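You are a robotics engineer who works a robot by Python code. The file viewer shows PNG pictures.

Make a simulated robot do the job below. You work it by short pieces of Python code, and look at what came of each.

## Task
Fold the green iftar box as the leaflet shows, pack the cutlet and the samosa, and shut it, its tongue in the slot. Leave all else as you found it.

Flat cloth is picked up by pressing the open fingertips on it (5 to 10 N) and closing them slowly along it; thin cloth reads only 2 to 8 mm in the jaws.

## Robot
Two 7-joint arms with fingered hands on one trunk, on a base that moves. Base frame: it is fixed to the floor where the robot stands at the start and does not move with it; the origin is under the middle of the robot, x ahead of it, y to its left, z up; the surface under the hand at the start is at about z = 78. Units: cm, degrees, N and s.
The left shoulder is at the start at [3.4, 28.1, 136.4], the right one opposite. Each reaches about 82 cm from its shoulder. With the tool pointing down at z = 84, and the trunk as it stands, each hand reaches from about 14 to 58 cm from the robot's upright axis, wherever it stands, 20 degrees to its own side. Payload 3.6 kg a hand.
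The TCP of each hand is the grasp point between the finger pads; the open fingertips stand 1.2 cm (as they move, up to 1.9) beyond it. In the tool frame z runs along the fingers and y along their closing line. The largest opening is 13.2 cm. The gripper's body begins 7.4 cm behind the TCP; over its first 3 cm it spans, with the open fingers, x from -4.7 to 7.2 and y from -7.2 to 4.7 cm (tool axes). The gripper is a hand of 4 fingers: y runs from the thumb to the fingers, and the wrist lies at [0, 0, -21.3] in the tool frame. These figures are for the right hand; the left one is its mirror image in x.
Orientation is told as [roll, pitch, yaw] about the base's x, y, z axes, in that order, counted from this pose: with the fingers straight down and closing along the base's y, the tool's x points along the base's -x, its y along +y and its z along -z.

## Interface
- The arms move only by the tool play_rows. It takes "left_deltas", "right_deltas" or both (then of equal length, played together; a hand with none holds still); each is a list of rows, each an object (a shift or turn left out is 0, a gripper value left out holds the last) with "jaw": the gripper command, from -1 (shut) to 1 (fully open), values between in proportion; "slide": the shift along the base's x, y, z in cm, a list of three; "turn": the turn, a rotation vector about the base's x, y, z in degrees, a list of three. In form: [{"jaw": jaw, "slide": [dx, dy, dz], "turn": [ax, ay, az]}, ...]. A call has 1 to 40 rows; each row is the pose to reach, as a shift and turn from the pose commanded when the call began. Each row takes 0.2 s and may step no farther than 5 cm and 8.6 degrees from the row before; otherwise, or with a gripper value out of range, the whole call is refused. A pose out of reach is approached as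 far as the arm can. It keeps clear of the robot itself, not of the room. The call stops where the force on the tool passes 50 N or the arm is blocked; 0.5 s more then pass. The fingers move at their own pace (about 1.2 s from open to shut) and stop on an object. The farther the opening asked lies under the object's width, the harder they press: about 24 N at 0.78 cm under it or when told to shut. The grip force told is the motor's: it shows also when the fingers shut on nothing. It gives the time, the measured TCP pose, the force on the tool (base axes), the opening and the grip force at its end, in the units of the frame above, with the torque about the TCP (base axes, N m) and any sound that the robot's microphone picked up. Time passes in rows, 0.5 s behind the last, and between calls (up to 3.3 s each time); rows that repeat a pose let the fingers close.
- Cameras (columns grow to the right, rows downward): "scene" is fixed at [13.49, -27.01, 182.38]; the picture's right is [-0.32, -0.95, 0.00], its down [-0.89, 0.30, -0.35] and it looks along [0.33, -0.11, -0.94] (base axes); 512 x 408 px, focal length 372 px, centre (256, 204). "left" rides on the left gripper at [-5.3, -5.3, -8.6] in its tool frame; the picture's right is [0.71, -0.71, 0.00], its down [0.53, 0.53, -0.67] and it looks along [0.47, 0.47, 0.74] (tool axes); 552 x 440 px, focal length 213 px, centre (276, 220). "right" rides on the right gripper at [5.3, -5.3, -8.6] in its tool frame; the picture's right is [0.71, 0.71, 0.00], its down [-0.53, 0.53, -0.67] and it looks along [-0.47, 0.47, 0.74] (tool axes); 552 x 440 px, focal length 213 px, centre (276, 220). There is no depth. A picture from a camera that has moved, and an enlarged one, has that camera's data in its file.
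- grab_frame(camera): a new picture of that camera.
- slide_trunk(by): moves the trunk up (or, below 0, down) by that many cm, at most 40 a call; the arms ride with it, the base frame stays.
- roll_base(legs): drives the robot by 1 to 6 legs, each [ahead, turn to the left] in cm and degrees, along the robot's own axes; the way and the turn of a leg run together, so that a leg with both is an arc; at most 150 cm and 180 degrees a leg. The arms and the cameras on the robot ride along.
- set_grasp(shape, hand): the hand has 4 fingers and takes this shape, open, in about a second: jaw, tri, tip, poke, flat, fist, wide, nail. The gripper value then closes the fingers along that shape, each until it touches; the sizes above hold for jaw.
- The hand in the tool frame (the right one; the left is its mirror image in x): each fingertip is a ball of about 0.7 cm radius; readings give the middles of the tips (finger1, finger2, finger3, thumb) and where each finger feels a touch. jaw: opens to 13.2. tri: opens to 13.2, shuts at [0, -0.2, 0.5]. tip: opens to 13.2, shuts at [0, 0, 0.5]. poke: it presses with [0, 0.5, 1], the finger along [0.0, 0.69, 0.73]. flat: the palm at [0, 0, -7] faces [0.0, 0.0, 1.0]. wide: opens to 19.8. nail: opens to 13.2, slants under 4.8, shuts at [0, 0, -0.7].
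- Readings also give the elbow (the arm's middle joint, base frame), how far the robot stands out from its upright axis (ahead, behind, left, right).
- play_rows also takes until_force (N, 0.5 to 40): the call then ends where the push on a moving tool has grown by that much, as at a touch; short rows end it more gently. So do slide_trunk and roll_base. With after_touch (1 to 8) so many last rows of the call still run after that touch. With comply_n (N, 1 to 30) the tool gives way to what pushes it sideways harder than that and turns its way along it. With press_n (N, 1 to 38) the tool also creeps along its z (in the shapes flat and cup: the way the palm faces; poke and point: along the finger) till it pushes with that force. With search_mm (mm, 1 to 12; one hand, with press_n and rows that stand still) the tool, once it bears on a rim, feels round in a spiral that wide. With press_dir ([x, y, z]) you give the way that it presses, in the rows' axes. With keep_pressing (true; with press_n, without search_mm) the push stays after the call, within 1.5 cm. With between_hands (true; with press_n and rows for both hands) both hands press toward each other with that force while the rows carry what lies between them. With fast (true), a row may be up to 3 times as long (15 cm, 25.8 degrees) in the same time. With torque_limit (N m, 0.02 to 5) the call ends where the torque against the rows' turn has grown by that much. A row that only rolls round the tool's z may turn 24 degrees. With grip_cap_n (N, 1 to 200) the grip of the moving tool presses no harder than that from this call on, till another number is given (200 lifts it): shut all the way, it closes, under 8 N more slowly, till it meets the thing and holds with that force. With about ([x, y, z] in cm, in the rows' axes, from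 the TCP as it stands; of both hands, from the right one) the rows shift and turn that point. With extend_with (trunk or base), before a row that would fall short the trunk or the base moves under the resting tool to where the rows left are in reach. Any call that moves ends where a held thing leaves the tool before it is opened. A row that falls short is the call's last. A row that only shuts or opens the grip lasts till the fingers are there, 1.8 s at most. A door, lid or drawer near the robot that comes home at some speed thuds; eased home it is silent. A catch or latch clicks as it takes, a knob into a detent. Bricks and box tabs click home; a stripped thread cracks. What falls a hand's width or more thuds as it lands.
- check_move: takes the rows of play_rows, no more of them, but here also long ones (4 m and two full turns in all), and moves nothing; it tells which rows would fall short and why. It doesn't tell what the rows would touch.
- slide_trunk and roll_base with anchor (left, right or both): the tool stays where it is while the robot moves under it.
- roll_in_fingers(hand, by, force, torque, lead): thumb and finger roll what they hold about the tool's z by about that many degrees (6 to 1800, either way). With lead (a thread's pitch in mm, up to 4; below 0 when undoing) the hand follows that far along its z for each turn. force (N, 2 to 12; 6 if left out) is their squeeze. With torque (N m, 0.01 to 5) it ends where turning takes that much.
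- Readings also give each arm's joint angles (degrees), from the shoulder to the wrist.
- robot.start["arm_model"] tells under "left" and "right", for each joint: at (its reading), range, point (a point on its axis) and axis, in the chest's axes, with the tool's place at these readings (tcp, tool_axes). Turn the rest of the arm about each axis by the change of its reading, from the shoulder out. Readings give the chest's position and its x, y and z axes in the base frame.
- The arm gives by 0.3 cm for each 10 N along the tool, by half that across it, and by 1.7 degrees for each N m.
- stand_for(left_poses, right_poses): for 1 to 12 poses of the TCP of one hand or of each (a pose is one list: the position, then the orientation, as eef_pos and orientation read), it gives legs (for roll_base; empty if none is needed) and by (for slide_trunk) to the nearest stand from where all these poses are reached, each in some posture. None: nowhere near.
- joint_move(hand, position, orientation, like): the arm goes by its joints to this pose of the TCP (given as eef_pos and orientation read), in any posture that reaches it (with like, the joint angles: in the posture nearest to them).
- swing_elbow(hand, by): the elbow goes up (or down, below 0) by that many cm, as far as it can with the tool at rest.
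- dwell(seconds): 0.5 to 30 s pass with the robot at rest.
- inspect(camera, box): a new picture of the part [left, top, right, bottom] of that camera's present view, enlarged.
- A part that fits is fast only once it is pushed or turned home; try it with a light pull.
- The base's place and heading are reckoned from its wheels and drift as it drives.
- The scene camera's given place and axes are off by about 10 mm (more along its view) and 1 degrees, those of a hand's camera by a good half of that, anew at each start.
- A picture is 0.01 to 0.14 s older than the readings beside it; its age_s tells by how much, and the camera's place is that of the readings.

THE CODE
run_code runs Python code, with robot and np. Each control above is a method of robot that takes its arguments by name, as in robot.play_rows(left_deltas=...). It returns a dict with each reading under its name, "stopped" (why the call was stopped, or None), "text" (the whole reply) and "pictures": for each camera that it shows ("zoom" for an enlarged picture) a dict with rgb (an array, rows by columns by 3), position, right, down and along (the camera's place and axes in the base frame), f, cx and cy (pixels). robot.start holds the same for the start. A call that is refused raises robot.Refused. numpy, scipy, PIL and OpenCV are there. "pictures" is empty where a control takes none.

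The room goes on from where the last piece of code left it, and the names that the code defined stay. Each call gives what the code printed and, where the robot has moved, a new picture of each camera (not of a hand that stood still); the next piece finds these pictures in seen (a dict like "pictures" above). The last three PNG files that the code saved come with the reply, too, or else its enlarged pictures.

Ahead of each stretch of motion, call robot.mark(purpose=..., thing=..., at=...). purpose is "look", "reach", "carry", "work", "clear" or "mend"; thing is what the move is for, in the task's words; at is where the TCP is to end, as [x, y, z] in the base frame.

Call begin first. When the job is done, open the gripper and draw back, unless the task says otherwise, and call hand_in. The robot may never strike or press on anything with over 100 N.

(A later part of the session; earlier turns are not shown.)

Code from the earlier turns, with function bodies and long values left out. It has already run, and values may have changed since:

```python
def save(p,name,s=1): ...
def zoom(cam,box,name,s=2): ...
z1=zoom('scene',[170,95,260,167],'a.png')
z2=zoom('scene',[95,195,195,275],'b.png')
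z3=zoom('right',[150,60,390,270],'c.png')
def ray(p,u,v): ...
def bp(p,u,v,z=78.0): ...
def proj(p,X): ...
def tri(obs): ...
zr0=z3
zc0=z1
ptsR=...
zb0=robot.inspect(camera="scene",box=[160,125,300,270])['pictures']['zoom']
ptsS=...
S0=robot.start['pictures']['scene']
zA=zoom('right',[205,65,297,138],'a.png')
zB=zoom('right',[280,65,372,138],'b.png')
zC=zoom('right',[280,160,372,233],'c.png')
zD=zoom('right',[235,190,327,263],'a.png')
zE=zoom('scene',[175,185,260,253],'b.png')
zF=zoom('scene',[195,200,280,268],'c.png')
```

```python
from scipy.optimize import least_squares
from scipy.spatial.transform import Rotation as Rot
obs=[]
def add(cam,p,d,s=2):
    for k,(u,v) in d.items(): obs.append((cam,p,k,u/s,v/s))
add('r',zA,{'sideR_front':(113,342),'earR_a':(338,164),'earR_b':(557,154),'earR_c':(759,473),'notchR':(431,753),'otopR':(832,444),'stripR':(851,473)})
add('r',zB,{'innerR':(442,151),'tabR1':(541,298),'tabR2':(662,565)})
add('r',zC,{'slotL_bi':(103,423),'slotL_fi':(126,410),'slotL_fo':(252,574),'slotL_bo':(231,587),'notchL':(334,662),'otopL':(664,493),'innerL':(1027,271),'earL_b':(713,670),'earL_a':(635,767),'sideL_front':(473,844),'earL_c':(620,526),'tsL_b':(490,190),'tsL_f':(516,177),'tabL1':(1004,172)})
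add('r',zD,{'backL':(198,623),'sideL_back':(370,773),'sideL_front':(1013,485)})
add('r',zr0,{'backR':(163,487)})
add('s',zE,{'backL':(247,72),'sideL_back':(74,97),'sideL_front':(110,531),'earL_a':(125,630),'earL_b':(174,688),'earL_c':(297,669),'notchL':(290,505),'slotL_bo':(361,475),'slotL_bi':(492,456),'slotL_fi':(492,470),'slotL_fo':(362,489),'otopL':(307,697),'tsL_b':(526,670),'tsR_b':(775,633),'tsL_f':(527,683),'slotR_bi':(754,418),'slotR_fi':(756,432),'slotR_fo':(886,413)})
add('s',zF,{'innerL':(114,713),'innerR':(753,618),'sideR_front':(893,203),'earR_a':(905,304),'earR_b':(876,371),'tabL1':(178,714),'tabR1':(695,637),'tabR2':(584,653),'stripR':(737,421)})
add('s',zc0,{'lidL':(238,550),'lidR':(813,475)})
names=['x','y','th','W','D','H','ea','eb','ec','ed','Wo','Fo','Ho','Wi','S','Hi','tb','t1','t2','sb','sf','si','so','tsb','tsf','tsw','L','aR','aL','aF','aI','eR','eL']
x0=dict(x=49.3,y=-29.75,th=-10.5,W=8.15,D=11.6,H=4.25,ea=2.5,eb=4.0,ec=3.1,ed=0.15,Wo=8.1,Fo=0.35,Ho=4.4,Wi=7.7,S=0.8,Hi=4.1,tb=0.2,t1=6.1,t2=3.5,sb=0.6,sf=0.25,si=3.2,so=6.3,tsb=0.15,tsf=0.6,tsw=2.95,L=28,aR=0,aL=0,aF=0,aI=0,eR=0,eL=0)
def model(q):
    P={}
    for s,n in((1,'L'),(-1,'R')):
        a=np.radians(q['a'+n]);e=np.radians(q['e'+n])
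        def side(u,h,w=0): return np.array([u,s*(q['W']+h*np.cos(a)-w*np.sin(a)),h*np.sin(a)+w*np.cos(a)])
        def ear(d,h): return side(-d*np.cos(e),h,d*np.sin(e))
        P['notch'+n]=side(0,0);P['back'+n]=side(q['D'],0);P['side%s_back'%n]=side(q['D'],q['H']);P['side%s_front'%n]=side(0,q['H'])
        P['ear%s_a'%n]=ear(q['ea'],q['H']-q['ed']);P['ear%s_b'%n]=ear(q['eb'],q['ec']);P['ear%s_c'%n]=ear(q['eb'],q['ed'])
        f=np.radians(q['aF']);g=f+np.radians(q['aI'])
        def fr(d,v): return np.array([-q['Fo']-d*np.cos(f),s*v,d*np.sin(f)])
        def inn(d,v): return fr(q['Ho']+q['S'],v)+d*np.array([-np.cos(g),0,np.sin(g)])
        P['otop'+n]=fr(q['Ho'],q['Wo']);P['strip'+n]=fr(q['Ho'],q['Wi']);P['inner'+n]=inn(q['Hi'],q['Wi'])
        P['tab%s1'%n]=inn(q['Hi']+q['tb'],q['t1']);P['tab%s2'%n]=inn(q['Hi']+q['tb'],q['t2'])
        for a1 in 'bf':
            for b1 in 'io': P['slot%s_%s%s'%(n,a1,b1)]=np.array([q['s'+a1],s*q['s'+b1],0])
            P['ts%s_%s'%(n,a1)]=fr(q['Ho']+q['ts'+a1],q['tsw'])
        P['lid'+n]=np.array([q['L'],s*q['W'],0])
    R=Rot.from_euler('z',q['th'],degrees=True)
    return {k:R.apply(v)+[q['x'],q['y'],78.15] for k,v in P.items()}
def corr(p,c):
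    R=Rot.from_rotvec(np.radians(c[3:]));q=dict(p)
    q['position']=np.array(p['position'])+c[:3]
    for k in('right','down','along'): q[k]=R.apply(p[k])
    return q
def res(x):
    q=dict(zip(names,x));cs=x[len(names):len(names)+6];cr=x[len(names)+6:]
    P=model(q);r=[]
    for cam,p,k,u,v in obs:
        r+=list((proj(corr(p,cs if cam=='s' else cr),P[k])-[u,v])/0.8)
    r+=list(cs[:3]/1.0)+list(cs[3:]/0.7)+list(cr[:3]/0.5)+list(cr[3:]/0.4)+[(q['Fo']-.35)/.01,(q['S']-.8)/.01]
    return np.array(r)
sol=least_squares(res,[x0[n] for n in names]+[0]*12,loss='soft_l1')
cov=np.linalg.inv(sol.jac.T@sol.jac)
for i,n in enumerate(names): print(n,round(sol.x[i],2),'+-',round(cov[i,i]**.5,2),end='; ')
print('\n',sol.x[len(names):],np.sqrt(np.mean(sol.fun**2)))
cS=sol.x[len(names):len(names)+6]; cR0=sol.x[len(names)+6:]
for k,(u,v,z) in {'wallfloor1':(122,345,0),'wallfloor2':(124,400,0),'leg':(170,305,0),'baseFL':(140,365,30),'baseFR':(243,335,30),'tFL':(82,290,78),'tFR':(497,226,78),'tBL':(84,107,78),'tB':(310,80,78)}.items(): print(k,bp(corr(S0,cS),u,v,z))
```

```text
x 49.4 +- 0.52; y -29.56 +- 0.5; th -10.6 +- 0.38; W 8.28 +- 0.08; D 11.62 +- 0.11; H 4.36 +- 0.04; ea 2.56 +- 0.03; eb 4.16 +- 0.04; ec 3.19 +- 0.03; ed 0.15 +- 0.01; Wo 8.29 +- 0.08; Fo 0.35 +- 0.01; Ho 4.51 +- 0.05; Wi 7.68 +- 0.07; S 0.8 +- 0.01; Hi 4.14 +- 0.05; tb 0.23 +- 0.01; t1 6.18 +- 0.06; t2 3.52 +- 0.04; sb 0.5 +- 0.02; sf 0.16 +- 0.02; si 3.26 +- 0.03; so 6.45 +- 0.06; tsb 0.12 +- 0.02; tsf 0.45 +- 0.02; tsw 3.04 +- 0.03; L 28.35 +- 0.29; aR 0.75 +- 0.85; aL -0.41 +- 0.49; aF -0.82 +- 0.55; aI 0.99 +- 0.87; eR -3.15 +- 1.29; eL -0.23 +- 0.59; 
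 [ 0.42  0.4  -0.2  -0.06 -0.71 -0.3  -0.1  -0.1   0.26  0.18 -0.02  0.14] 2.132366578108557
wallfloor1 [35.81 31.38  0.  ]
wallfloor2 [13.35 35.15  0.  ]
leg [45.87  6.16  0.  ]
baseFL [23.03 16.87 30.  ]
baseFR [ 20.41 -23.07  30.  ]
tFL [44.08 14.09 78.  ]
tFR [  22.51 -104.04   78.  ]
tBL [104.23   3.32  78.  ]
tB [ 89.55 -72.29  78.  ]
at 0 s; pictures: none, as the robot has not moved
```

```python
AM=robot.start['arm_model']
def fk(h,q):
    m=AM[h];R=np.eye(3);t=np.zeros(3);pts=[]
    for i in range(7):
        p=np.array(m['point'][i]);Ri=Rot.from_rotvec(np.array(m['axis'][i])*np.radians(q[i]-m['at'][i])).as_matrix()
        pts.append(R@p+t)
        t=t+R@(p-Ri@p);R=R@Ri
    return R@np.array(m['tcp'])+t,R@np.array(m['tool_axes']).T,pts
R0=np.diag([-1.,1,-1])
def ori2R(o): return Rot.from_euler('xyz',o,degrees=True).as_matrix()@R0
def R2ori(R): return Rot.from_matrix(R@R0.T).as_euler('xyz',degrees=True)
def ik(h,p,R,q0=None,w=0.002):
    m=AM[h];lo,hi=np.array(m['range']).T
    q0=np.clip(np.array(m['at'] if q0 is None else q0,float),lo+1,hi-1)
    def f(q):
        P,RR,_=fk(h,q)
        return np.r_[P-p,20*Rot.from_matrix(RR@R.T).as_rotvec(),w*(q-q0)]
    s=least_squares(f,q0,bounds=(lo,hi))
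    return s.x,np.linalg.norm(s.fun[:6])
def Rz(a): return Rot.from_euler('z',a,degrees=True).as_matrix()
def Rx(a): return Rot.from_euler('x',a,degrees=True).as_matrix()
def Ry(a): return Rot.from_euler('y',a,degrees=True).as_matrix()
for zc in (136,126,118):
    print('chest z',zc)
    for h,p,R,n in [('right',[52,0,79.2],R0,'hold0'),('right',[37.5,0,79.2],R0,'hold1'),('left',[37.5,0,79.2],R0,'holdL'),
        ('left',[31.5,12,77],Rx(-25)@Rz(180)@R0,'under180'),('left',[31.5,12,77],Rx(-45)@R0,'under0'),('left',[31.5,6,81],Rx(-45)@R0,'side0'),('left',[46,24,80],R0,'plate'),('right',[55,-9,79],Rx(30)@R0,'lid'),('right',[21,0,77],Ry(-20)@Rz(-90)@R0,'front')]:
        q,e=ik(h,np.array(p)-[0,0,zc],R);print(' ',h,n,np.round(q),round(e,2),np.round(fk(h,q)[2][3]+[0,0,zc]))
print(robot.start['text'])
```

```text
chest z 136
  right hold0 [ 58. -12. -80.  11.  72. -48. -52.] 5.02 [ 26. -15. 119.]
  right hold1 [ 40.  -3. -65.  48.  37. -70. -31.] 0.0 [ 22. -21. 113.]
  left holdL [ 26. -17. -26.  47.  -2. -76. 128.] 0.0 [ 16.  17. 110.]
  left under180 [ 18.  27. -58.  80.  53. -50. -51.] 0.01 [ 14.  40. 109.]
  left under0 [  2.  -6.   8.  68.  39. -78.  72.] 0.0 [  6.  25. 105.]
  left side0 [ -1. -10.  -1.  78.  36. -79.  82.] 0.0 [  4.  23. 105.]
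  left plate [ 26.   6. -10.  56.  11. -79. 102.] 0.0 [ 19.  29. 109.]
  right lid [ 52.   4. -68.  11. 107. -44. -96.] 4.0 [ 28. -24. 117.]
  right front [ -6.  -2. -61.  80. -24. -70.  65.] 0.0 [  0. -24. 105.]
chest z 126
  right hold0 [ 67. -12. -67.  11.  67. -64. -54.] 1.15 [ 28. -14. 114.]
  right hold1 [ 43.   5. -63.  74.  40. -88. -23.] 0.0 [ 25. -26. 104.]
  left holdL [ 23. -15. -29.  73.  -0. -98. 129.] 0.0 [15. 18. 99.]
  left under180 [ 20.  36. -56. 102.  52. -63. -37.] 0.0 [ 15.  44. 102.]
  left under0 [ -4.  -8.   4.  94.  38. -94.  86.] 0.0 [ 3. 24. 95.]
  left side0 [ -4. -11.  -4. 100.  34. -94.  96.] 0.0 [ 3. 22. 95.]
  left plate [  24.    7.   -9.   78.   12. -100.  104.] 0.0 [18. 31. 99.]
  right lid [ 54.   8. -38.  24.  75. -63. -85.] 0.01 [ 30. -26. 110.]
  right front [ -7.  -1. -63. 102. -23. -89.  59.] 0.0 [ -0. -25.  95.]
chest z 118
  right hold0 [ 67.  -2. -55.  36.  54. -82. -44.] 0.0 [ 31. -19. 106.]
  right hold1 [ 48.   9. -60.  86.  46. -98. -17.] 0.0 [ 27. -27.  98.]
  left holdL [  26.  -15.  -28.   85.    1. -113.  129.] 0.0 [16. 18. 92.]
  left under180 [ 20.  37. -47. 115.  53. -77. -32.] 0.0 [15. 45. 95.]
  left under0 [  -3.   -9.    4.  109.   38. -106.   95.] 0.0 [ 3. 24. 87.]
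  left side0 [  -2.  -13.   -5.  114.   33. -107.  105.] 0.0 [ 4. 21. 88.]
  left plate [  27.    8.   -7.   90.   13. -114.  106.] 0.0 [19. 31. 92.]
  right lid [ 51.  19. -41.  52.  73. -72. -65.] 0.0 [ 29. -32. 102.]
  right front [  -4.   -3.  -65.  115.  -23. -105.   55.] 0.0 [  1. -24.  87.]
clock: 0.0
left_eef_pos: [47.78, 6.65, 102.34]
left_orientation: [0.0, 0.2, 0.0]
left_wrist_force: [0.2, 0.9, 1.0]
left_moment: [-0.02, -0.02, 0.0]
left_width: 13.18
left_gripper_force: 0.2
left_shape: jaw
left_fingertips: [[-7.33, -0.01, 0.53], [0.0, 7.29, 0.54], [7.31, 0.03, 0.51], [-0.02, -7.27, 0.49]]
left_joint angles: [42.0, -8.7, -13.6, 75.7, 6.8, -115.0, 120.3]
left_elbow: [24.01, 20.05, 114.37]
right_eef_pos: [44.09, -35.55, 95.52]
right_orientation: [0.0, 0.0, 0.0]
right_wrist_force: [-0.3, -0.1, -0.2]
right_moment: [-0.01, -0.03, 0.0]
right_width: 13.19
right_gripper_force: 0.0
right_shape: jaw
right_fingertips: [[7.22, 0.04, 0.51], [-0.01, 7.22, 0.47], [-7.22, -0.04, 0.53], [-0.01, -7.25, 0.52]]
right_joint angles: [34.4, 53.9, -45.9, 92.2, 62.4, -83.4, -53.6]
right_elbow: [19.71, -50.4, 121.62]
trunk travel left (down, up): [-63.5, 4.1]
robot x, y, heading: [0.02, 0.02, 0.0]
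stands out: [55.9, 25.0, 35.4, 58.0]
chest position: [0.14, -0.04, 135.91]
chest axes: [[1.0, 0.0, -0.0013], [0.0, 1.0, 0.0], [0.0013, 0.0, 1.0]]
at 0 s; pictures: none, as the robot has not moved
```

```python
a=zoom('left',[280,50,552,440],'a.png',1.6)
b=zoom('right',[330,0,552,177],'b.png',1.6)
c=zoom('scene',[60,260,300,408],'c.png',2)
```

```text
at 0 s; pictures: a.png, b.png, c.png
```

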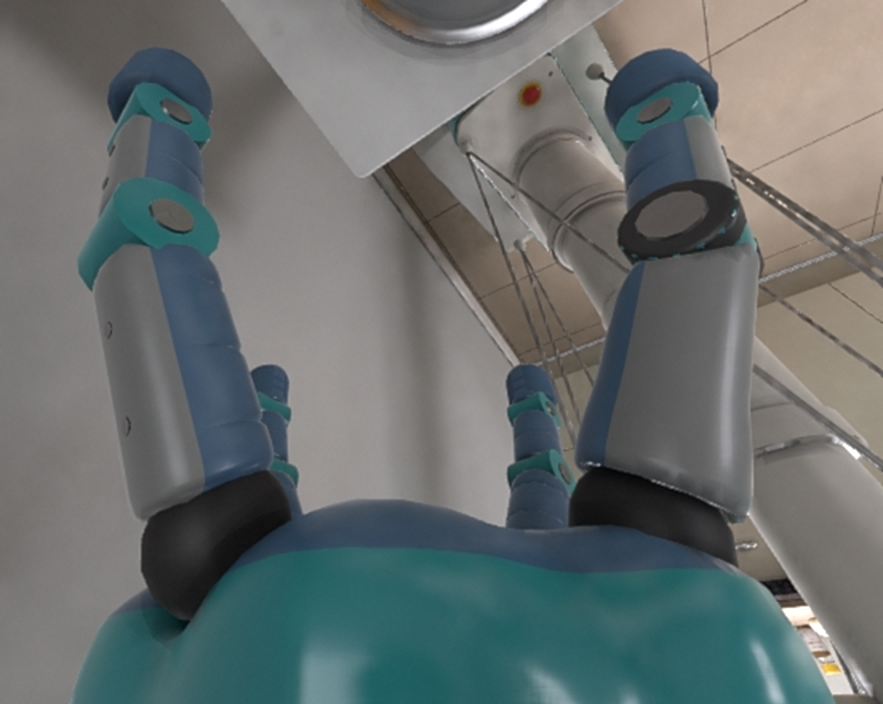

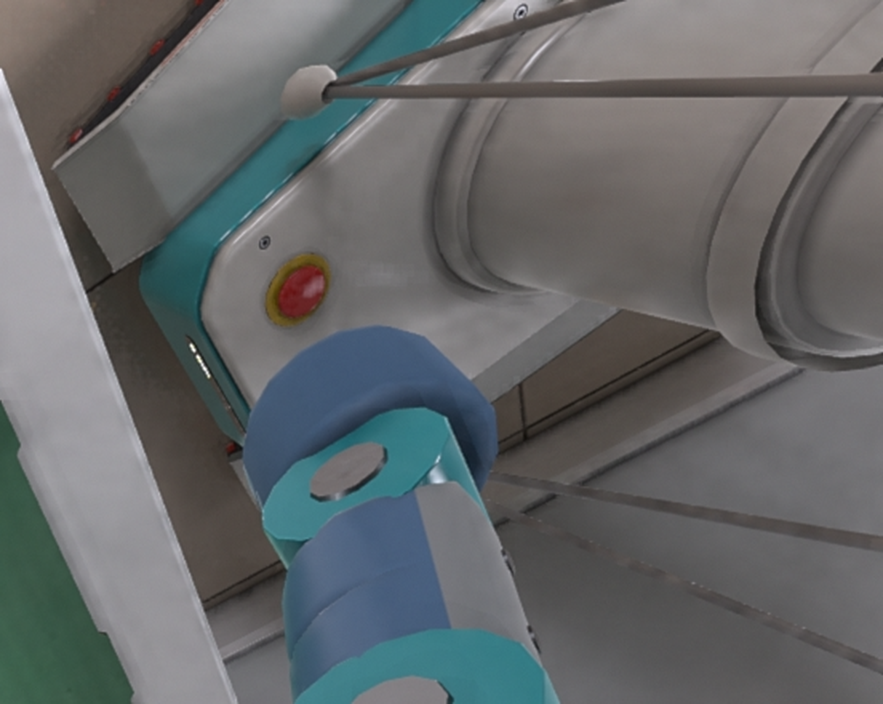

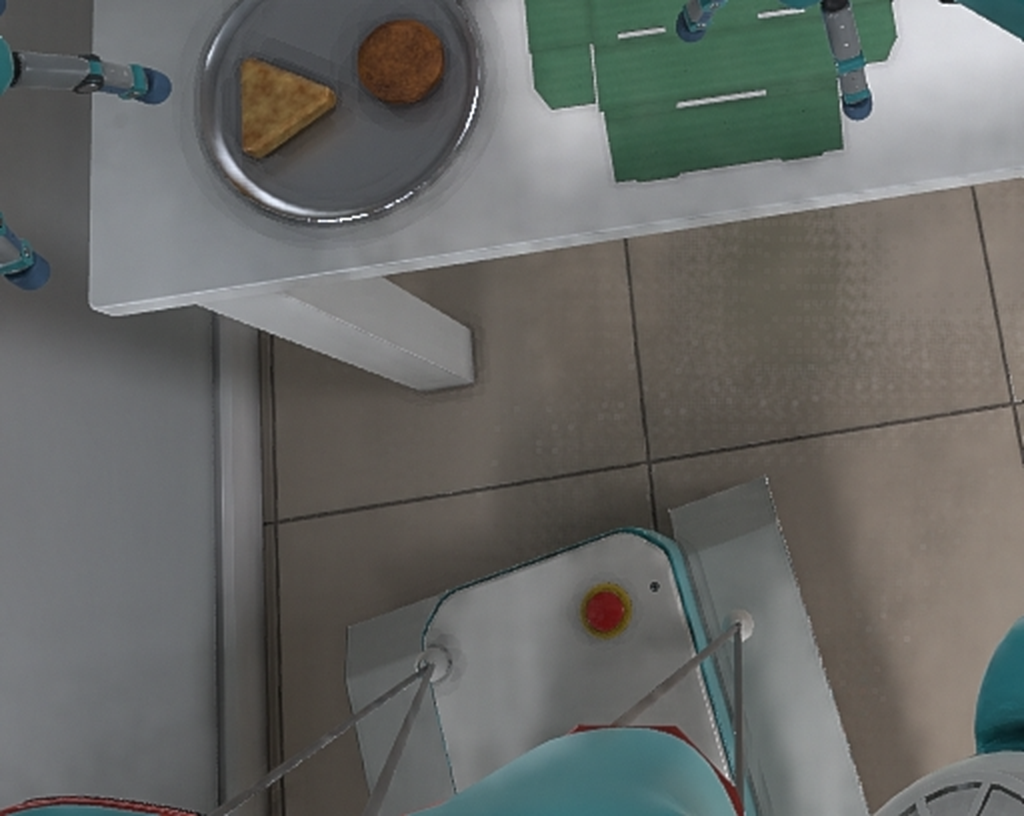

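```python
def sim(legs,x=0.02,y=0.02,h=0):
    for d,a in legs:
        for i in range(100):
            h+=a/200;x+=d/100*np.cos(np.radians(h));y+=d/100*np.sin(np.radians(h));h+=a/200
    return np.array([x,y,h])
s=least_squares(lambda z: sim([[2,z[0]],[z[1],0],[2,-10.5-z[0]]])[:2]-[4.97,-21.28],[-80,19])
legs=[[2,float(s.x[0])],[float(s.x[1]),0],[2,float(-10.5-s.x[0])]];print(legs,sim(legs))
robot.mark(purpose="reach",thing="green iftar box",at=[41.8,-64.3,95.5])
r=robot.roll_base(legs=legs);print(r['text'])
```

```text
[[2, -83.00106651225627], [18.86669917536591, 0], [2, 72.50106651225627]] [  4.97 -21.28 -10.5 ]
clock: 9.5
left_eef_pos: [53.61, -24.58, 102.28]
left_orientation: [0.1, 0.2, -10.0]
left_wrist_force: [-0.3, 0.3, -0.5]
left_moment: [0.02, 0.01, 0.01]
left_width: 13.18
left_gripper_force: 0.2
left_shape: jaw
left_fingertips: [[-7.33, -0.01, 0.53], [0.0, 7.29, 0.54], [7.31, 0.03, 0.51], [-0.02, -7.27, 0.49]]
left_joint angles: [42.9, -5.5, -17.7, 75.6, 12.7, -114.2, 124.1]
left_elbow: [33.27, -6.2, 114.82]
right_eef_pos: [42.63, -65.47, 95.47]
right_orientation: [-0.1, 0.2, -9.8]
right_wrist_force: [0.0, 1.1, -0.1]
right_moment: [0.01, -0.01, -0.02]
right_width: 13.19
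right_gripper_force: 0.0
right_shape: jaw
right_fingertips: [[7.22, 0.04, 0.51], [-0.01, 7.22, 0.47], [-7.22, -0.04, 0.53], [-0.01, -7.25, 0.52]]
right_joint angles: [34.5, 53.8, -45.9, 92.0, 62.3, -83.4, -53.6]
right_elbow: [15.94, -75.86, 121.39]
trunk travel left (down, up): [-63.5, 4.0]
robot x, y, heading: [5.48, -22.62, -9.8]
stands out: [56.0, 26.1, 35.2, 58.0]
chest position: [5.36, -22.94, 135.83]
chest axes: [[0.9853, -0.1709, -0.0017], [0.1709, 0.9853, 0.0], [0.0017, -0.0003, 1.0]]
at 10 s; pictures: scene, right, left
```

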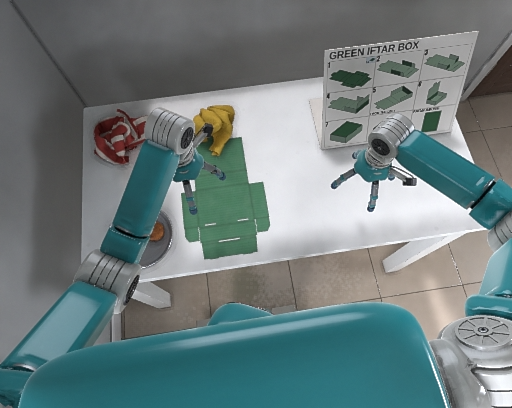

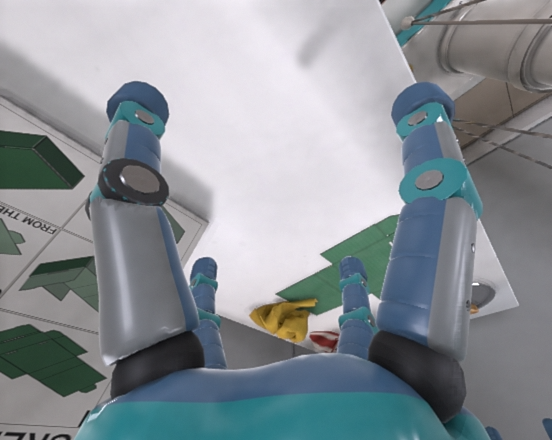

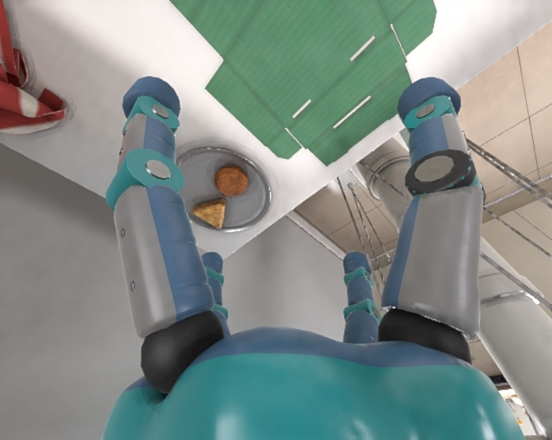

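```python
zL1=zoom('left',[195,0,445,200],'a.png')
b=zoom('right',[240,260,350,348],'b.png')
zS1=zoom('scene',[170,160,295,270],'c.png')
L1=seen['left'];S1=seen['scene']
```

```text
at 10 s; pictures: a.png, b.png, c.png
```

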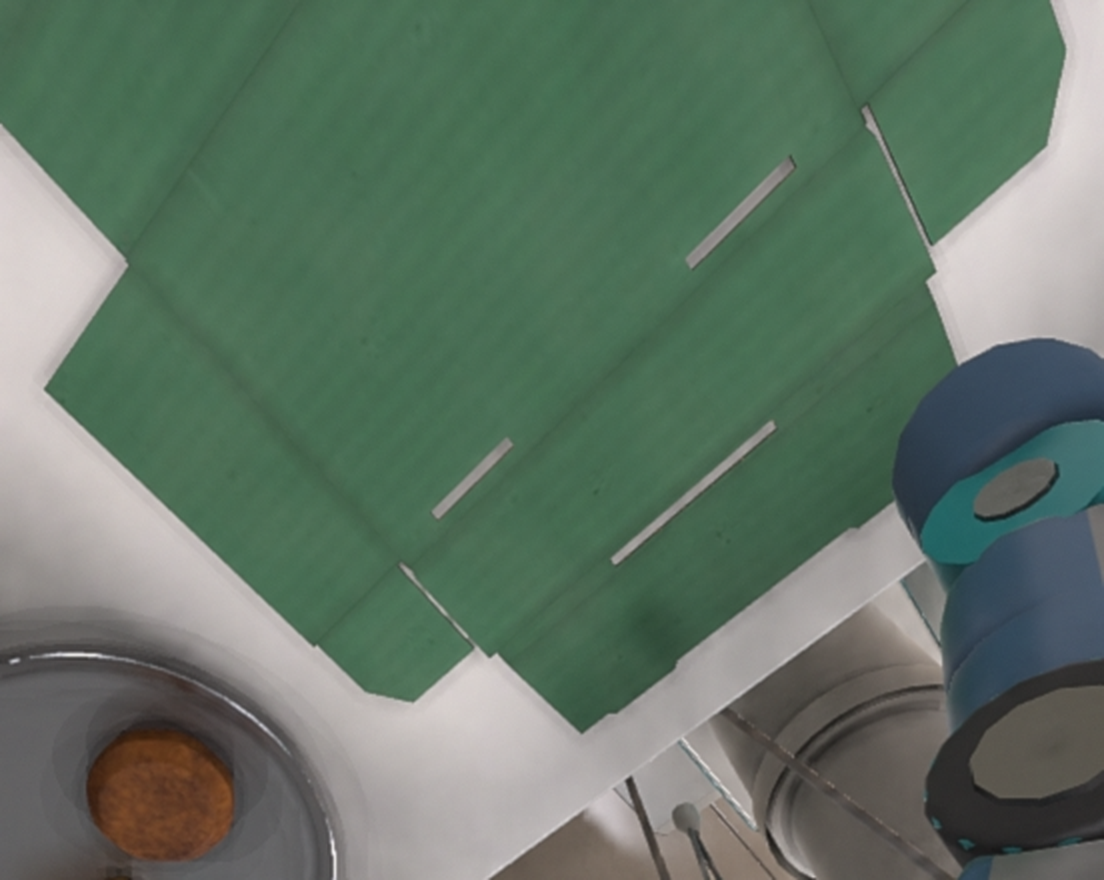

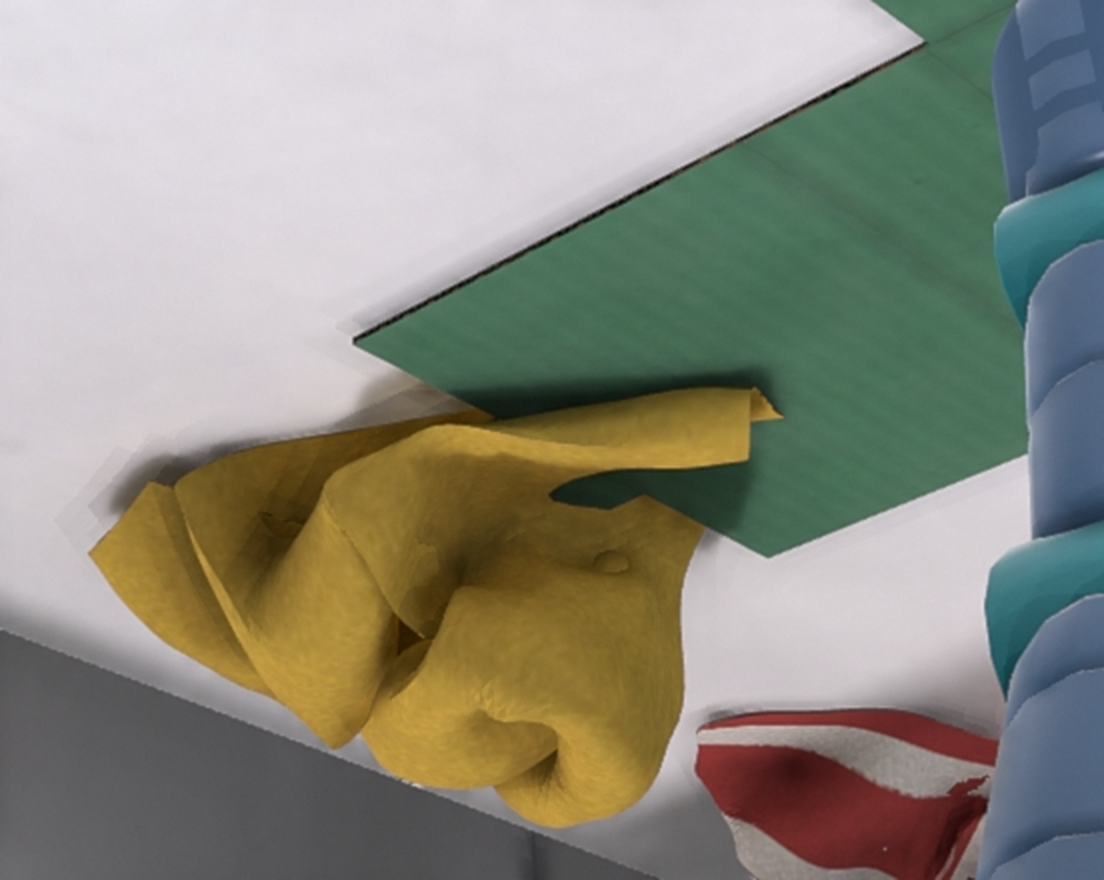

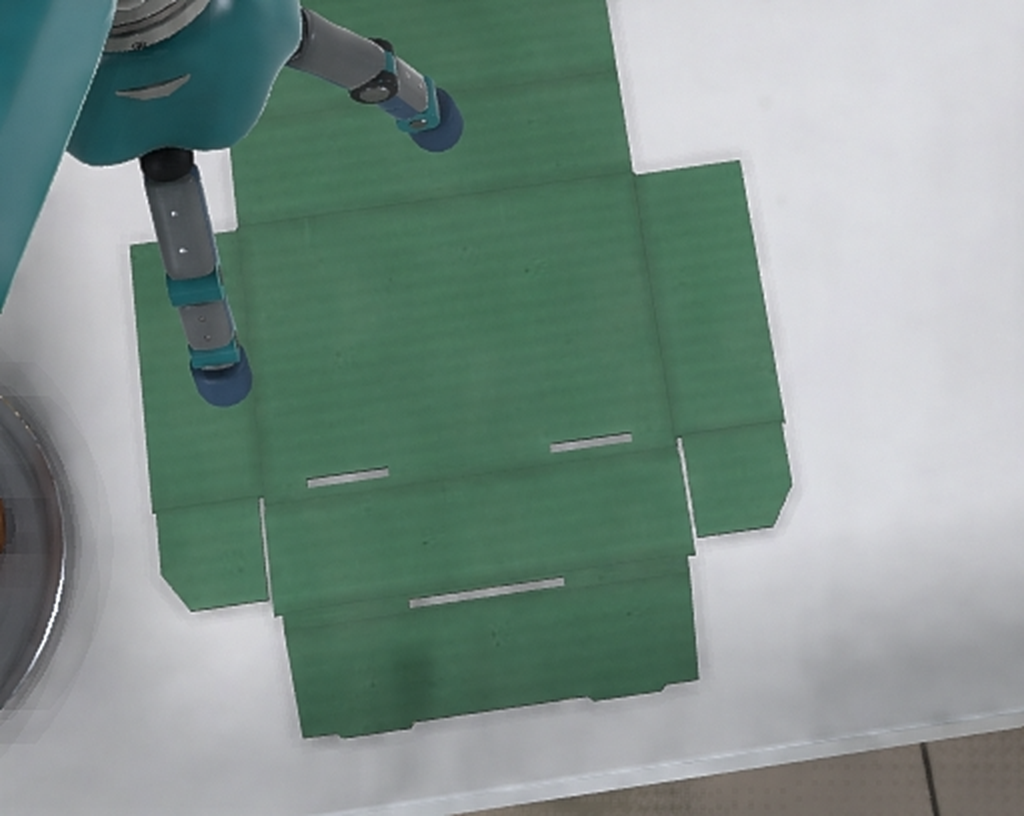

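```python
Q=dict(zip(names,sol.x))
def fitpose(p,d,s=2,z=78.15):
    q=dict(Q,x=0,y=0,th=0,aR=0,aL=0,aF=0,aI=0,eR=0,eL=0);M=model(q)
    A=np.array([M[k][:2] for k in d]);B=np.array([bp(p,u/s,v/s,z)[:2] for u,v in d.values()])
    f=lambda x:((A@Rz(x[2])[:2,:2].T)*x[3]+x[:2]-B).ravel()
    o=least_squares(f,[49,-29,-10,1]);return o.x,np.abs(o.fun).max()
dL={'backL':(127,263),'sideL_back':(45,389),'sideL_front':(316,647),'earL_a':(367,692),'earL_b':(413,702),'earL_c':(473,648),'notchL':(402,563),'otopL':(488,657),'innerL':(582,733),'notchR':(863,108),'otopR':(935,270),'earR_c':(933,245),'earR_b':(1048,146),'earR_a':(1066,48),'slotL_bo':(432,513),'slotR_bo':(789,156)}
for z in (77.65,78.15,78.65): print(z,fitpose(zL1,dL,z=z))
print('edge',bp(zL1,490/2,878/2),bp(zL1,925/2,561/2))
# scene camera check on the fingertips
rr=r
def tips(r,h):
    R=ori2R(r[h+'_orientation']);return np.array(r[h+'_eef_pos'])+np.array(r[h+'_fingertips'])@R.T
T=tips(r,'left');print(T)
for t in T: print(proj(corr(zS1,cS),t)*2, proj(L1,t))
def cm(h,r0):
    print(r0['text'])
print(robot.check_move(left_deltas=[{'slide':[3,-6,-22]}])['text'])
```

```text
77.65 (array([ 48.77, -30.41, -10.34,   0.99]), np.float64(0.09872005317369315))
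78.15 (array([ 48.91, -30.42, -10.34,   0.98]), np.float64(0.09723643185473207))
78.65 (array([ 49.04, -30.42, -10.34,   0.96]), np.float64(0.09575281283196801))
edge [ 39.16 -14.    78.  ] [ 35.79 -32.72  78.  ]
[[ 60.83 -25.86 101.72]
 [ 54.87 -17.4  101.75]
 [ 46.41 -23.28 101.8 ]
 [ 52.37 -31.74 101.78]]
[205.25 -33.51] [144.66 104.19]
[ -1.03 199.54] [204.05 264.59]
[249.26 377.34] [348.14 265.65]
[452.15 132.09] [408.53 106.57]
left hand would fall short: row 1 (row 1: the arm would meet the robot's body; short by 9.1 cm and 0.0 degrees; the last pose is in reach with the trunk moved by -25.0 cm; with extend_with the robot looks for a place from which the rows are in reach)
left fingertips at the last pose, as now bent (base frame): [[63.6, -31.8, 79.9], [57.7, -23.3, 79.9], [49.2, -29.3, 79.9], [55.2, -37.7, 79.9]]
at 10 s; pictures: scene
```

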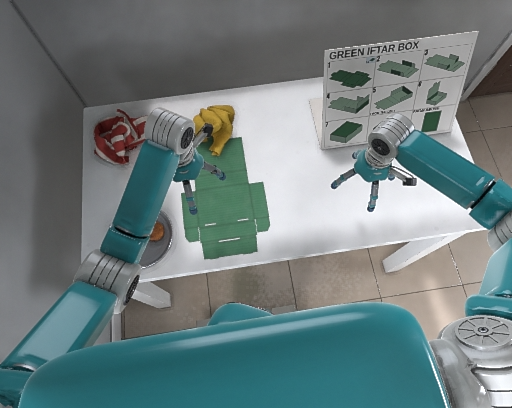

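```python
from scipy.spatial.transform import Slerp
from scipy.interpolate import PchipInterpolator
TH=-10.35; RT=Rz(TH); O=np.array([48.9,-30.42,78.0])-RT@[12.5,0,0]
def W(p): return O+RT@np.array(p,float)      # table frame -> base
def Tt(P): return (np.array(P,float)-O)@RT   # base -> table frame
def WR(yaw=0,roll=0,pitch=0): return RT@Ry(pitch)@Rx(roll)@Rz(yaw)@R0   # roll>0: wrist to the right; pitch>0: wrist away from the robot
last={'r':rr}
def pose(h): 
    r=last['r'];return np.array(r[h+'_eef_pos']),ori2R(r[h+'_orientation'])
def show(r,hs=('left','right')):
    if r.get('left_eef_pos') is not None: last['r']=r
    print('t',r.get('clock'),'stopped:',r['stopped'])
    for h in hs:
        print(' ',h,'T',Tt(r[h+'_eef_pos']),'ori',r[h+'_orientation'],'F',np.array(r[h+'_wrist_force'])@RT,'w',r[h+'_width'],'g',r[h+'_gripper_force'],'q',np.round(r[h+'_joint angles']))
    known=('clock','left_','right_','trunk travel','robot x','stands out','chest')
    for l in r['text'].split('\n'):
        if not l.startswith(known) or 'touch' in l or 'mean' in l: print('  >',l)
def path(h,wps,step=3.0,ang=7.5,n=None,start=None,smooth=True):
    """wps: list of (pos_base,R or None,jaw or None) -> list of poses"""
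    p0,Rs=start or pose(h)
    Ps=[p0];RR=[Rs];J=[None]
    for w in wps:
        Ps.append(np.array(w[0],float));RR.append(RR[-1] if len(w)<2 or w[1] is None else w[1]);J.append(w[2] if len(w)>2 else None)
    c=[0]
    for i in range(1,len(Ps)):
        c.append(c[-1]+max(np.linalg.norm(Ps[i]-Ps[i-1])/step,np.degrees(Rot.from_matrix(RR[i]@RR[i-1].T).magnitude())/ang,1e-3))
    c=np.array(c);N=n or int(np.ceil(c[-1]-1e-6));ts=np.linspace(0,c[-1],N+1)[1:]
    Ps=np.array(Ps)
    P=PchipInterpolator(c,Ps)(ts) if smooth and len(c)>2 else np.array([np.interp(ts,c,Ps[:,k]) for k in range(3)]).T
    Rr=Slerp(c,Rot.from_matrix(RR))(np.clip(ts,0,c[-1]))
    rows=[]
    for i,t in enumerate(ts):
        row={'slide':[float(x) for x in P[i]-p0],'turn':[float(x) for x in (Rr[i]*Rot.from_matrix(Rs).inv()).as_rotvec(degrees=True)]}
        k=min(np.searchsorted(c,t-1e-9),len(c)-1)
        if J[k] is not None: row['jaw']=float(J[k])
        rows.append(row)
    return rows
def both(wl,wr,**k):
    n=max(len(path('left',wl,**k)),len(path('right',wr,**k)))
    return dict(left_deltas=path('left',wl,n=n,**k),right_deltas=path('right',wr,n=n,**k))
def jw(width): return width/13.2*2-1
def ttips(h): return Tt(tips(last['r'],h))
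robot.mark(purpose="reach",thing="green iftar box",at=[53.6,-24.6,87.3])
r=robot.slide_trunk(by=-15,anchor="right");show(r)
r=robot.set_grasp(shape="poke",hand="right");show(r);print(r['right_fingertips'],r['chest position'],r['chest axes'])
```

```text
t 12.3 stopped: None
  left T [16.06  6.62  9.39] ori [0.1, 0.2, -9.9] F [-0.38 -0.17  1.1 ] w 13.18 g 0.0 q [  43.   -5.  -18.   76.   12. -114.  124.]
  right T [ 12.65 -35.62  17.53] ori [-0.1, 0.1, -9.8] F [0.28 0.15 0.9 ] w 13.19 g 0.1 q [ 44.  63. -37. 105.  76. -99. -48.]
t 13.9 stopped: None
  left T [16.03  6.6   9.29] ori [0.1, 0.2, -9.9] F [0.2  0.04 0.6 ] w 13.18 g 0.0 q [  43.   -5.  -18.   76.   12. -114.  124.]
  right T [ 12.63 -35.48  17.56] ori [0.0, 0.2, -9.8] F [0.6  0.62 0.4 ] w 0.02 g 0.1 q [ 44.  63. -38. 105.  76. -99. -48.]
[[1.81, -0.07, -2.65], [0.09, 1.79, -2.44], [-1.7, -0.03, -2.6], [-0.08, 0.29, 0.47]] [5.56, -22.84, 121.01] [[0.9852, -0.1707, -0.0133], [0.1707, 0.9853, 0.0], [0.0131, -0.0023, 0.9999]]
at 14 s; pictures: scene, right, left
```

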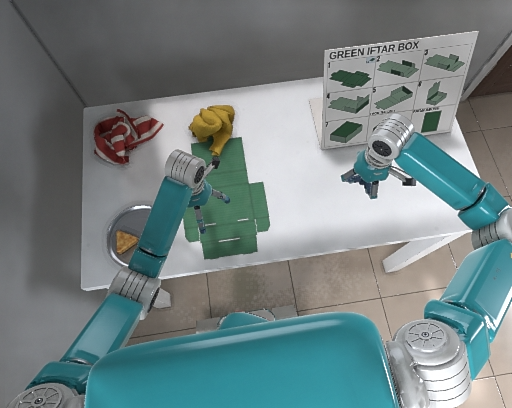

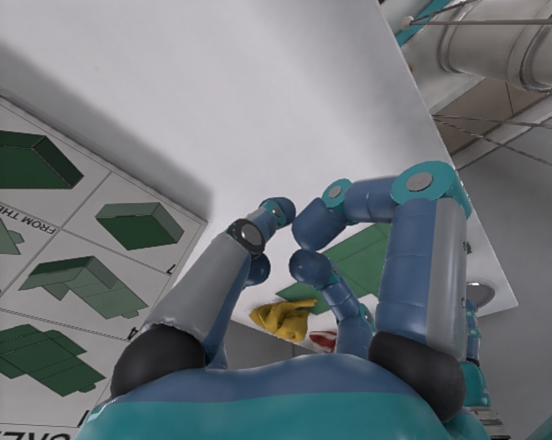

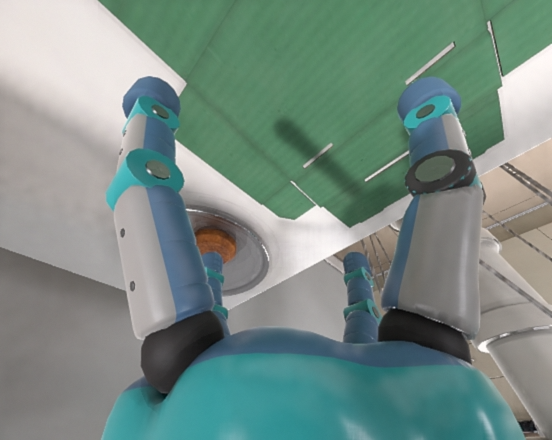

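```python
z=zoom('right',[100,140,490,400],'a.png')
Rp=seen['right'];pr,Rr=pose('right')
def intool(p,u,v,axis,val,pr=pr,Rr=Rr):
    o,d=ray(p,u,v);o=(o-pr)@Rr;d=d@Rr
    return o+d*(val-o[axis])/d[axis]
for k,(u,v,val) in {'PIP':(421,181,-0.9),'DIP':(337,191,-0.8),'tip':(312,231,0),'base':(418,365,0)}.items(): print('f1',k,intool(Rp,u,v,1,val))
for k,(u,v,val) in {'PIP':(249,238,0.9),'DIP':(272,207,0.8),'tip':(281,211,0),'base':(160,365,0)}.items(): print('th',k,intool(Rp,u,v,0,val))
p0=np.array(robot.start['right_eef_pos']);Ro=ori2R(robot.start['right_orientation']);P0=robot.start['pictures']['right']
for k,(u,v,val) in {'PIP':(428,181,-0.9),'DIP':(417,119,-0.8),'tip':(424,103,0),'base':(418,368,0)}.items(): print('open f1',k,intool(P0,u,v,1,val,p0,Ro))
z=zoom('scene',[330,120,430,205],'b.png')
```

```text
f1 PIP [ 5.91 -0.9  -4.14]
f1 DIP [ 3.91 -0.8  -2.38]
f1 tip [ 2.15  0.   -2.53]
f1 base [ 3.94  0.   -7.38]
th PIP [ 0.9  -2.1  -3.49]
th DIP [ 0.8  -0.96 -0.66]
th tip [0.   0.52 0.98]
th base [ 0.   -3.28 -7.28]
open f1 PIP [ 5.94 -0.9  -4.26]
open f1 DIP [ 6.91 -0.8  -1.65]
open f1 tip [7.73 0.   0.18]
open f1 base [ 3.79  0.   -7.49]
at 14 s; pictures: a.png, b.png
```

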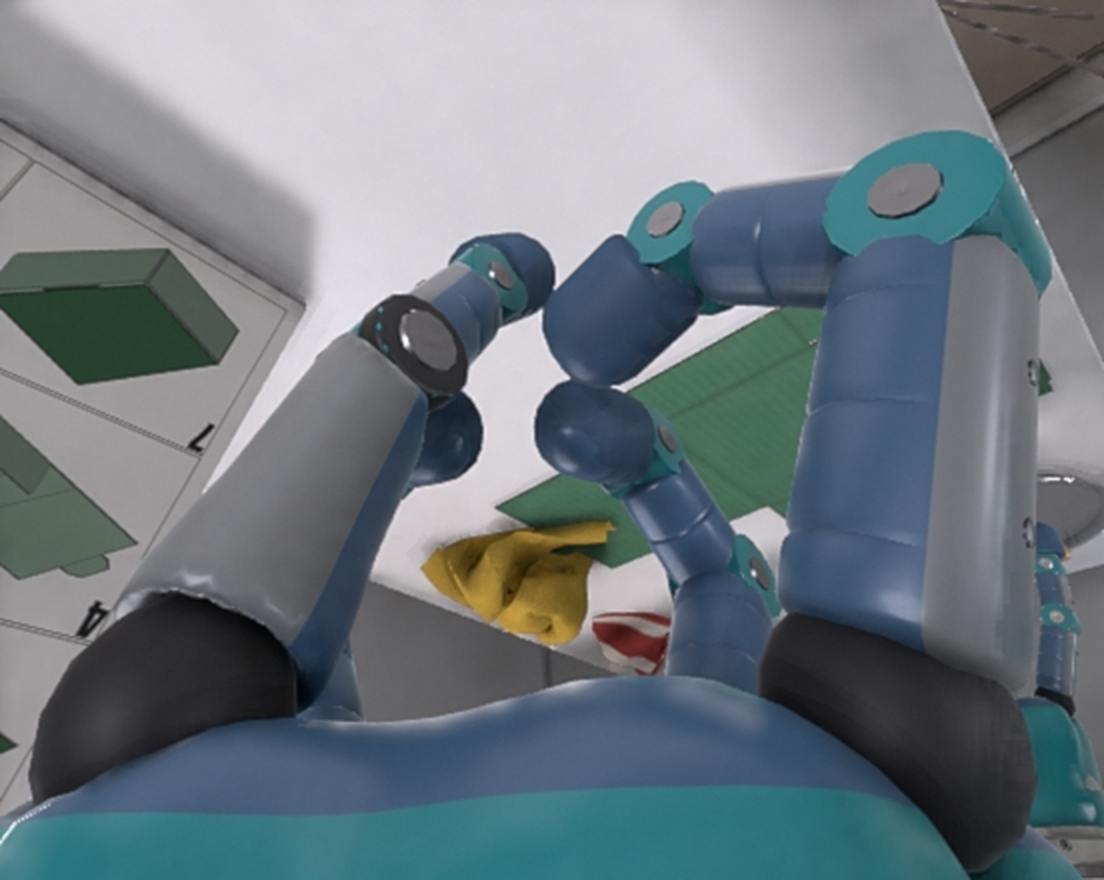

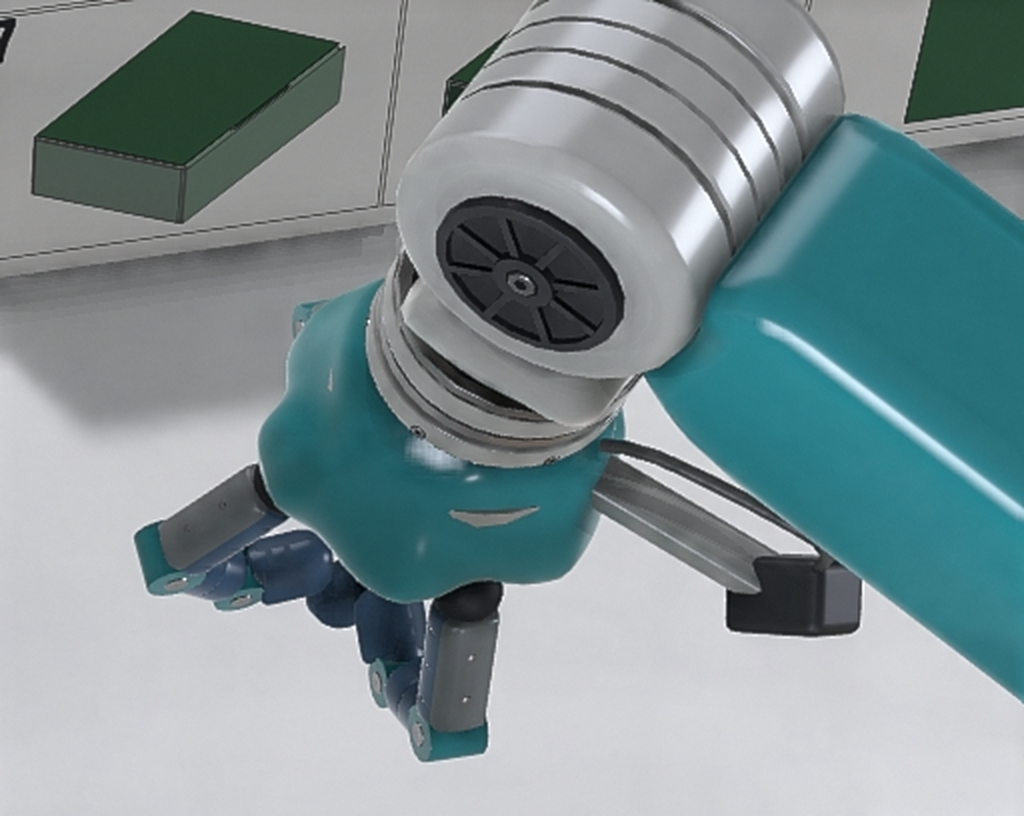

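```python
RH_L=WR(yaw=-135,roll=-15)
RW_R=WR(yaw=0,roll=35)
wl=[(W([18.0,2.5,6.5]),WR(yaw=-100,roll=-11),jw(5)),(W([19.0,-0.3,3.2]),RH_L,jw(5))]
wr=[(W([3,-27,10]),WR(roll=22)),(W([-2.1,-19,2.5]),RW_R)]
mv=both(wl,wr,ang=8.0);print(len(mv['left_deltas']))
c=robot.check_move(**mv);print(c['text'])
```

```text
18
every row is in reach
left fingertips at the last pose, as now bent (base frame): [[49.1, -36.0, 82.2], [59.3, -37.8, 82.2], [61.0, -28.0, 79.5], [50.9, -26.2, 79.5]]
right fingertips at the last pose, as now bent (base frame): [[29.0, -47.7, 82.7], [31.0, -46.6, 83.6], [32.5, -48.4, 82.7], [31.1, -46.1, 80.3]]
at 14 s; pictures: scene
```

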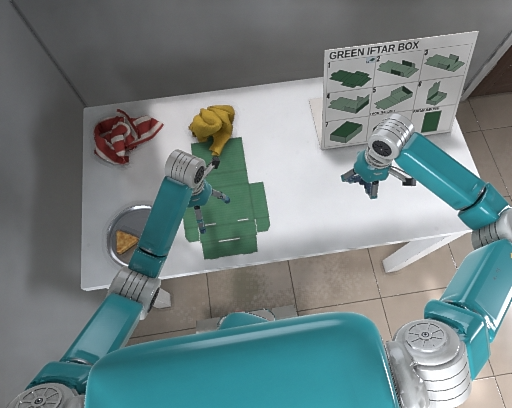

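```python
robot.mark(purpose="reach",thing="green iftar box",at=W([19,-0.3,1.9]).round(1).tolist())
r=robot.play_rows(**mv);show(r);print(ttips('left'))
if r['stopped'] is None:
    r=robot.play_rows(left_deltas=[{'slide':[0,0,-0.3*i]} for i in range(1,9)],until_force=4);show(r,['left']);print(ttips('left'))
```

```text
t 18.8 stopped: None
  left T [18.91 -0.1   3.31] ori [10.9, -10.6, -146.1] F [ 0.12 -0.08 -0.1 ] w 4.96 g 0.0 q [ 52.   3. -38.  56.  46. -83.  -2.]
  right T [ -2.25 -19.12   2.45] ori [35.0, 0.1, -10.3] F [ 0.08  0.12 -0.5 ] w 0.02 g 0.0 q [  9.  52. -38. 119.  69. -63. -47.]
  > left joints allow a turn about the tool's z of: [180.0, -150.0]
  > right joints allow a turn about the tool's z of: [260.0, -130.0]
[[16.7  -2.49  3.41]
 [21.1  -2.37  3.33]
 [21.23  1.95  2.16]
 [16.72  1.9   2.26]]
t 20.5 stopped: stopped in row 6 (left hand): the force on the tool changed by as much as was asked; the commanded pose now lies on the row's line, as far along as the tool got
  left T [18.93 -0.05  2.07] ori [10.7, -10.6, -146.2] F [ 0.22 -0.67 -0.6 ] w 5.04 g 0.1 q [ 52.   2. -39.  54.  46. -81.  -4.]
  > left joints allow a turn about the tool's z of: [170.0, -140.0]
  > stopped in row 6 (left hand): the force on the tool changed by as much as was asked; the commanded pose now lies on the row's line, as far along as the tool got
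[[16.71 -2.44  2.17]
 [21.12 -2.33  2.08]
 [21.25  1.99  0.92]
 [16.74  1.95  1.03]]
at 21 s; pictures: scene, right, left
```

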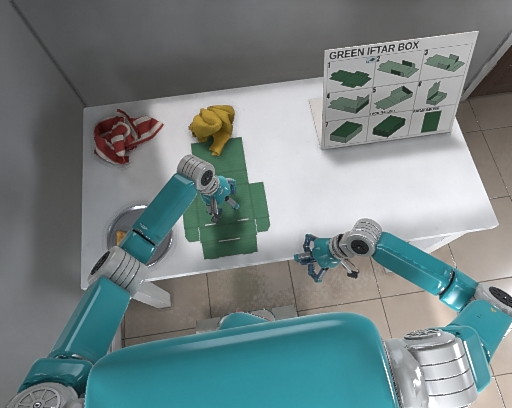

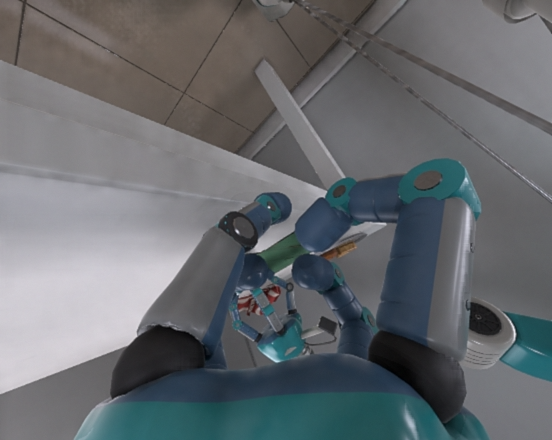

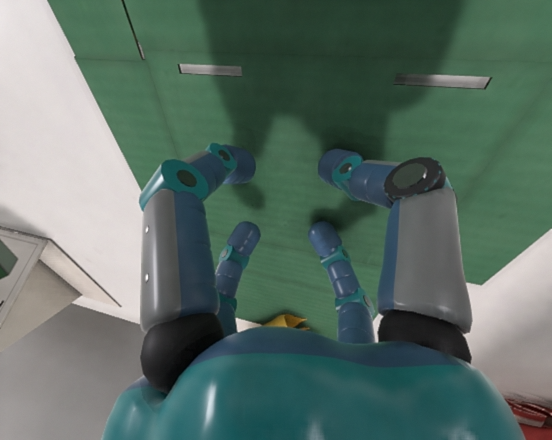

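```python
def line(d,n,base=(0,0,0)):
    d=RT@np.array(d,float);return [{'slide':[float(x) for x in d*(i+1)/n]} for i in range(n)]
robot.mark(purpose="work",thing="green iftar box",at=W([3.5,0,1.9]).round(1).tolist())
rows=[{'slide':[0,0,0]}]*2+line([-3.5,0,0],5)
r=robot.play_rows(left_deltas=rows,press_n=6,press_dir=[0,0,-1],keep_pressing=True);show(r,['left']);print(ttips('left'))
z1=zoom('scene',[170,95,260,167],'a.png')
z2=zoom('scene',[165,175,295,285],'b.png')
```

```text
t 22.3 stopped: None
  left T [15.53 -0.2   2.15] ori [10.7, -10.3, -146.3] F [2.22 0.1  7.6 ] w 5.0 g 0.1 q [ 46.   4. -41.  66.  43. -85.   2.]
  > left_touch: [-, -, [3.12, -0.43, 1.3], [0.45, -3.39, 1.25]]
  > left joints allow a turn about the tool's z of: [180.0, -110.0]
[[13.31 -2.58  2.24]
 [17.71 -2.48  2.16]
 [17.86  1.85  1.02]
 [13.39  1.76  1.02]]
at 22 s; pictures: scene, left, a.png, b.png
```

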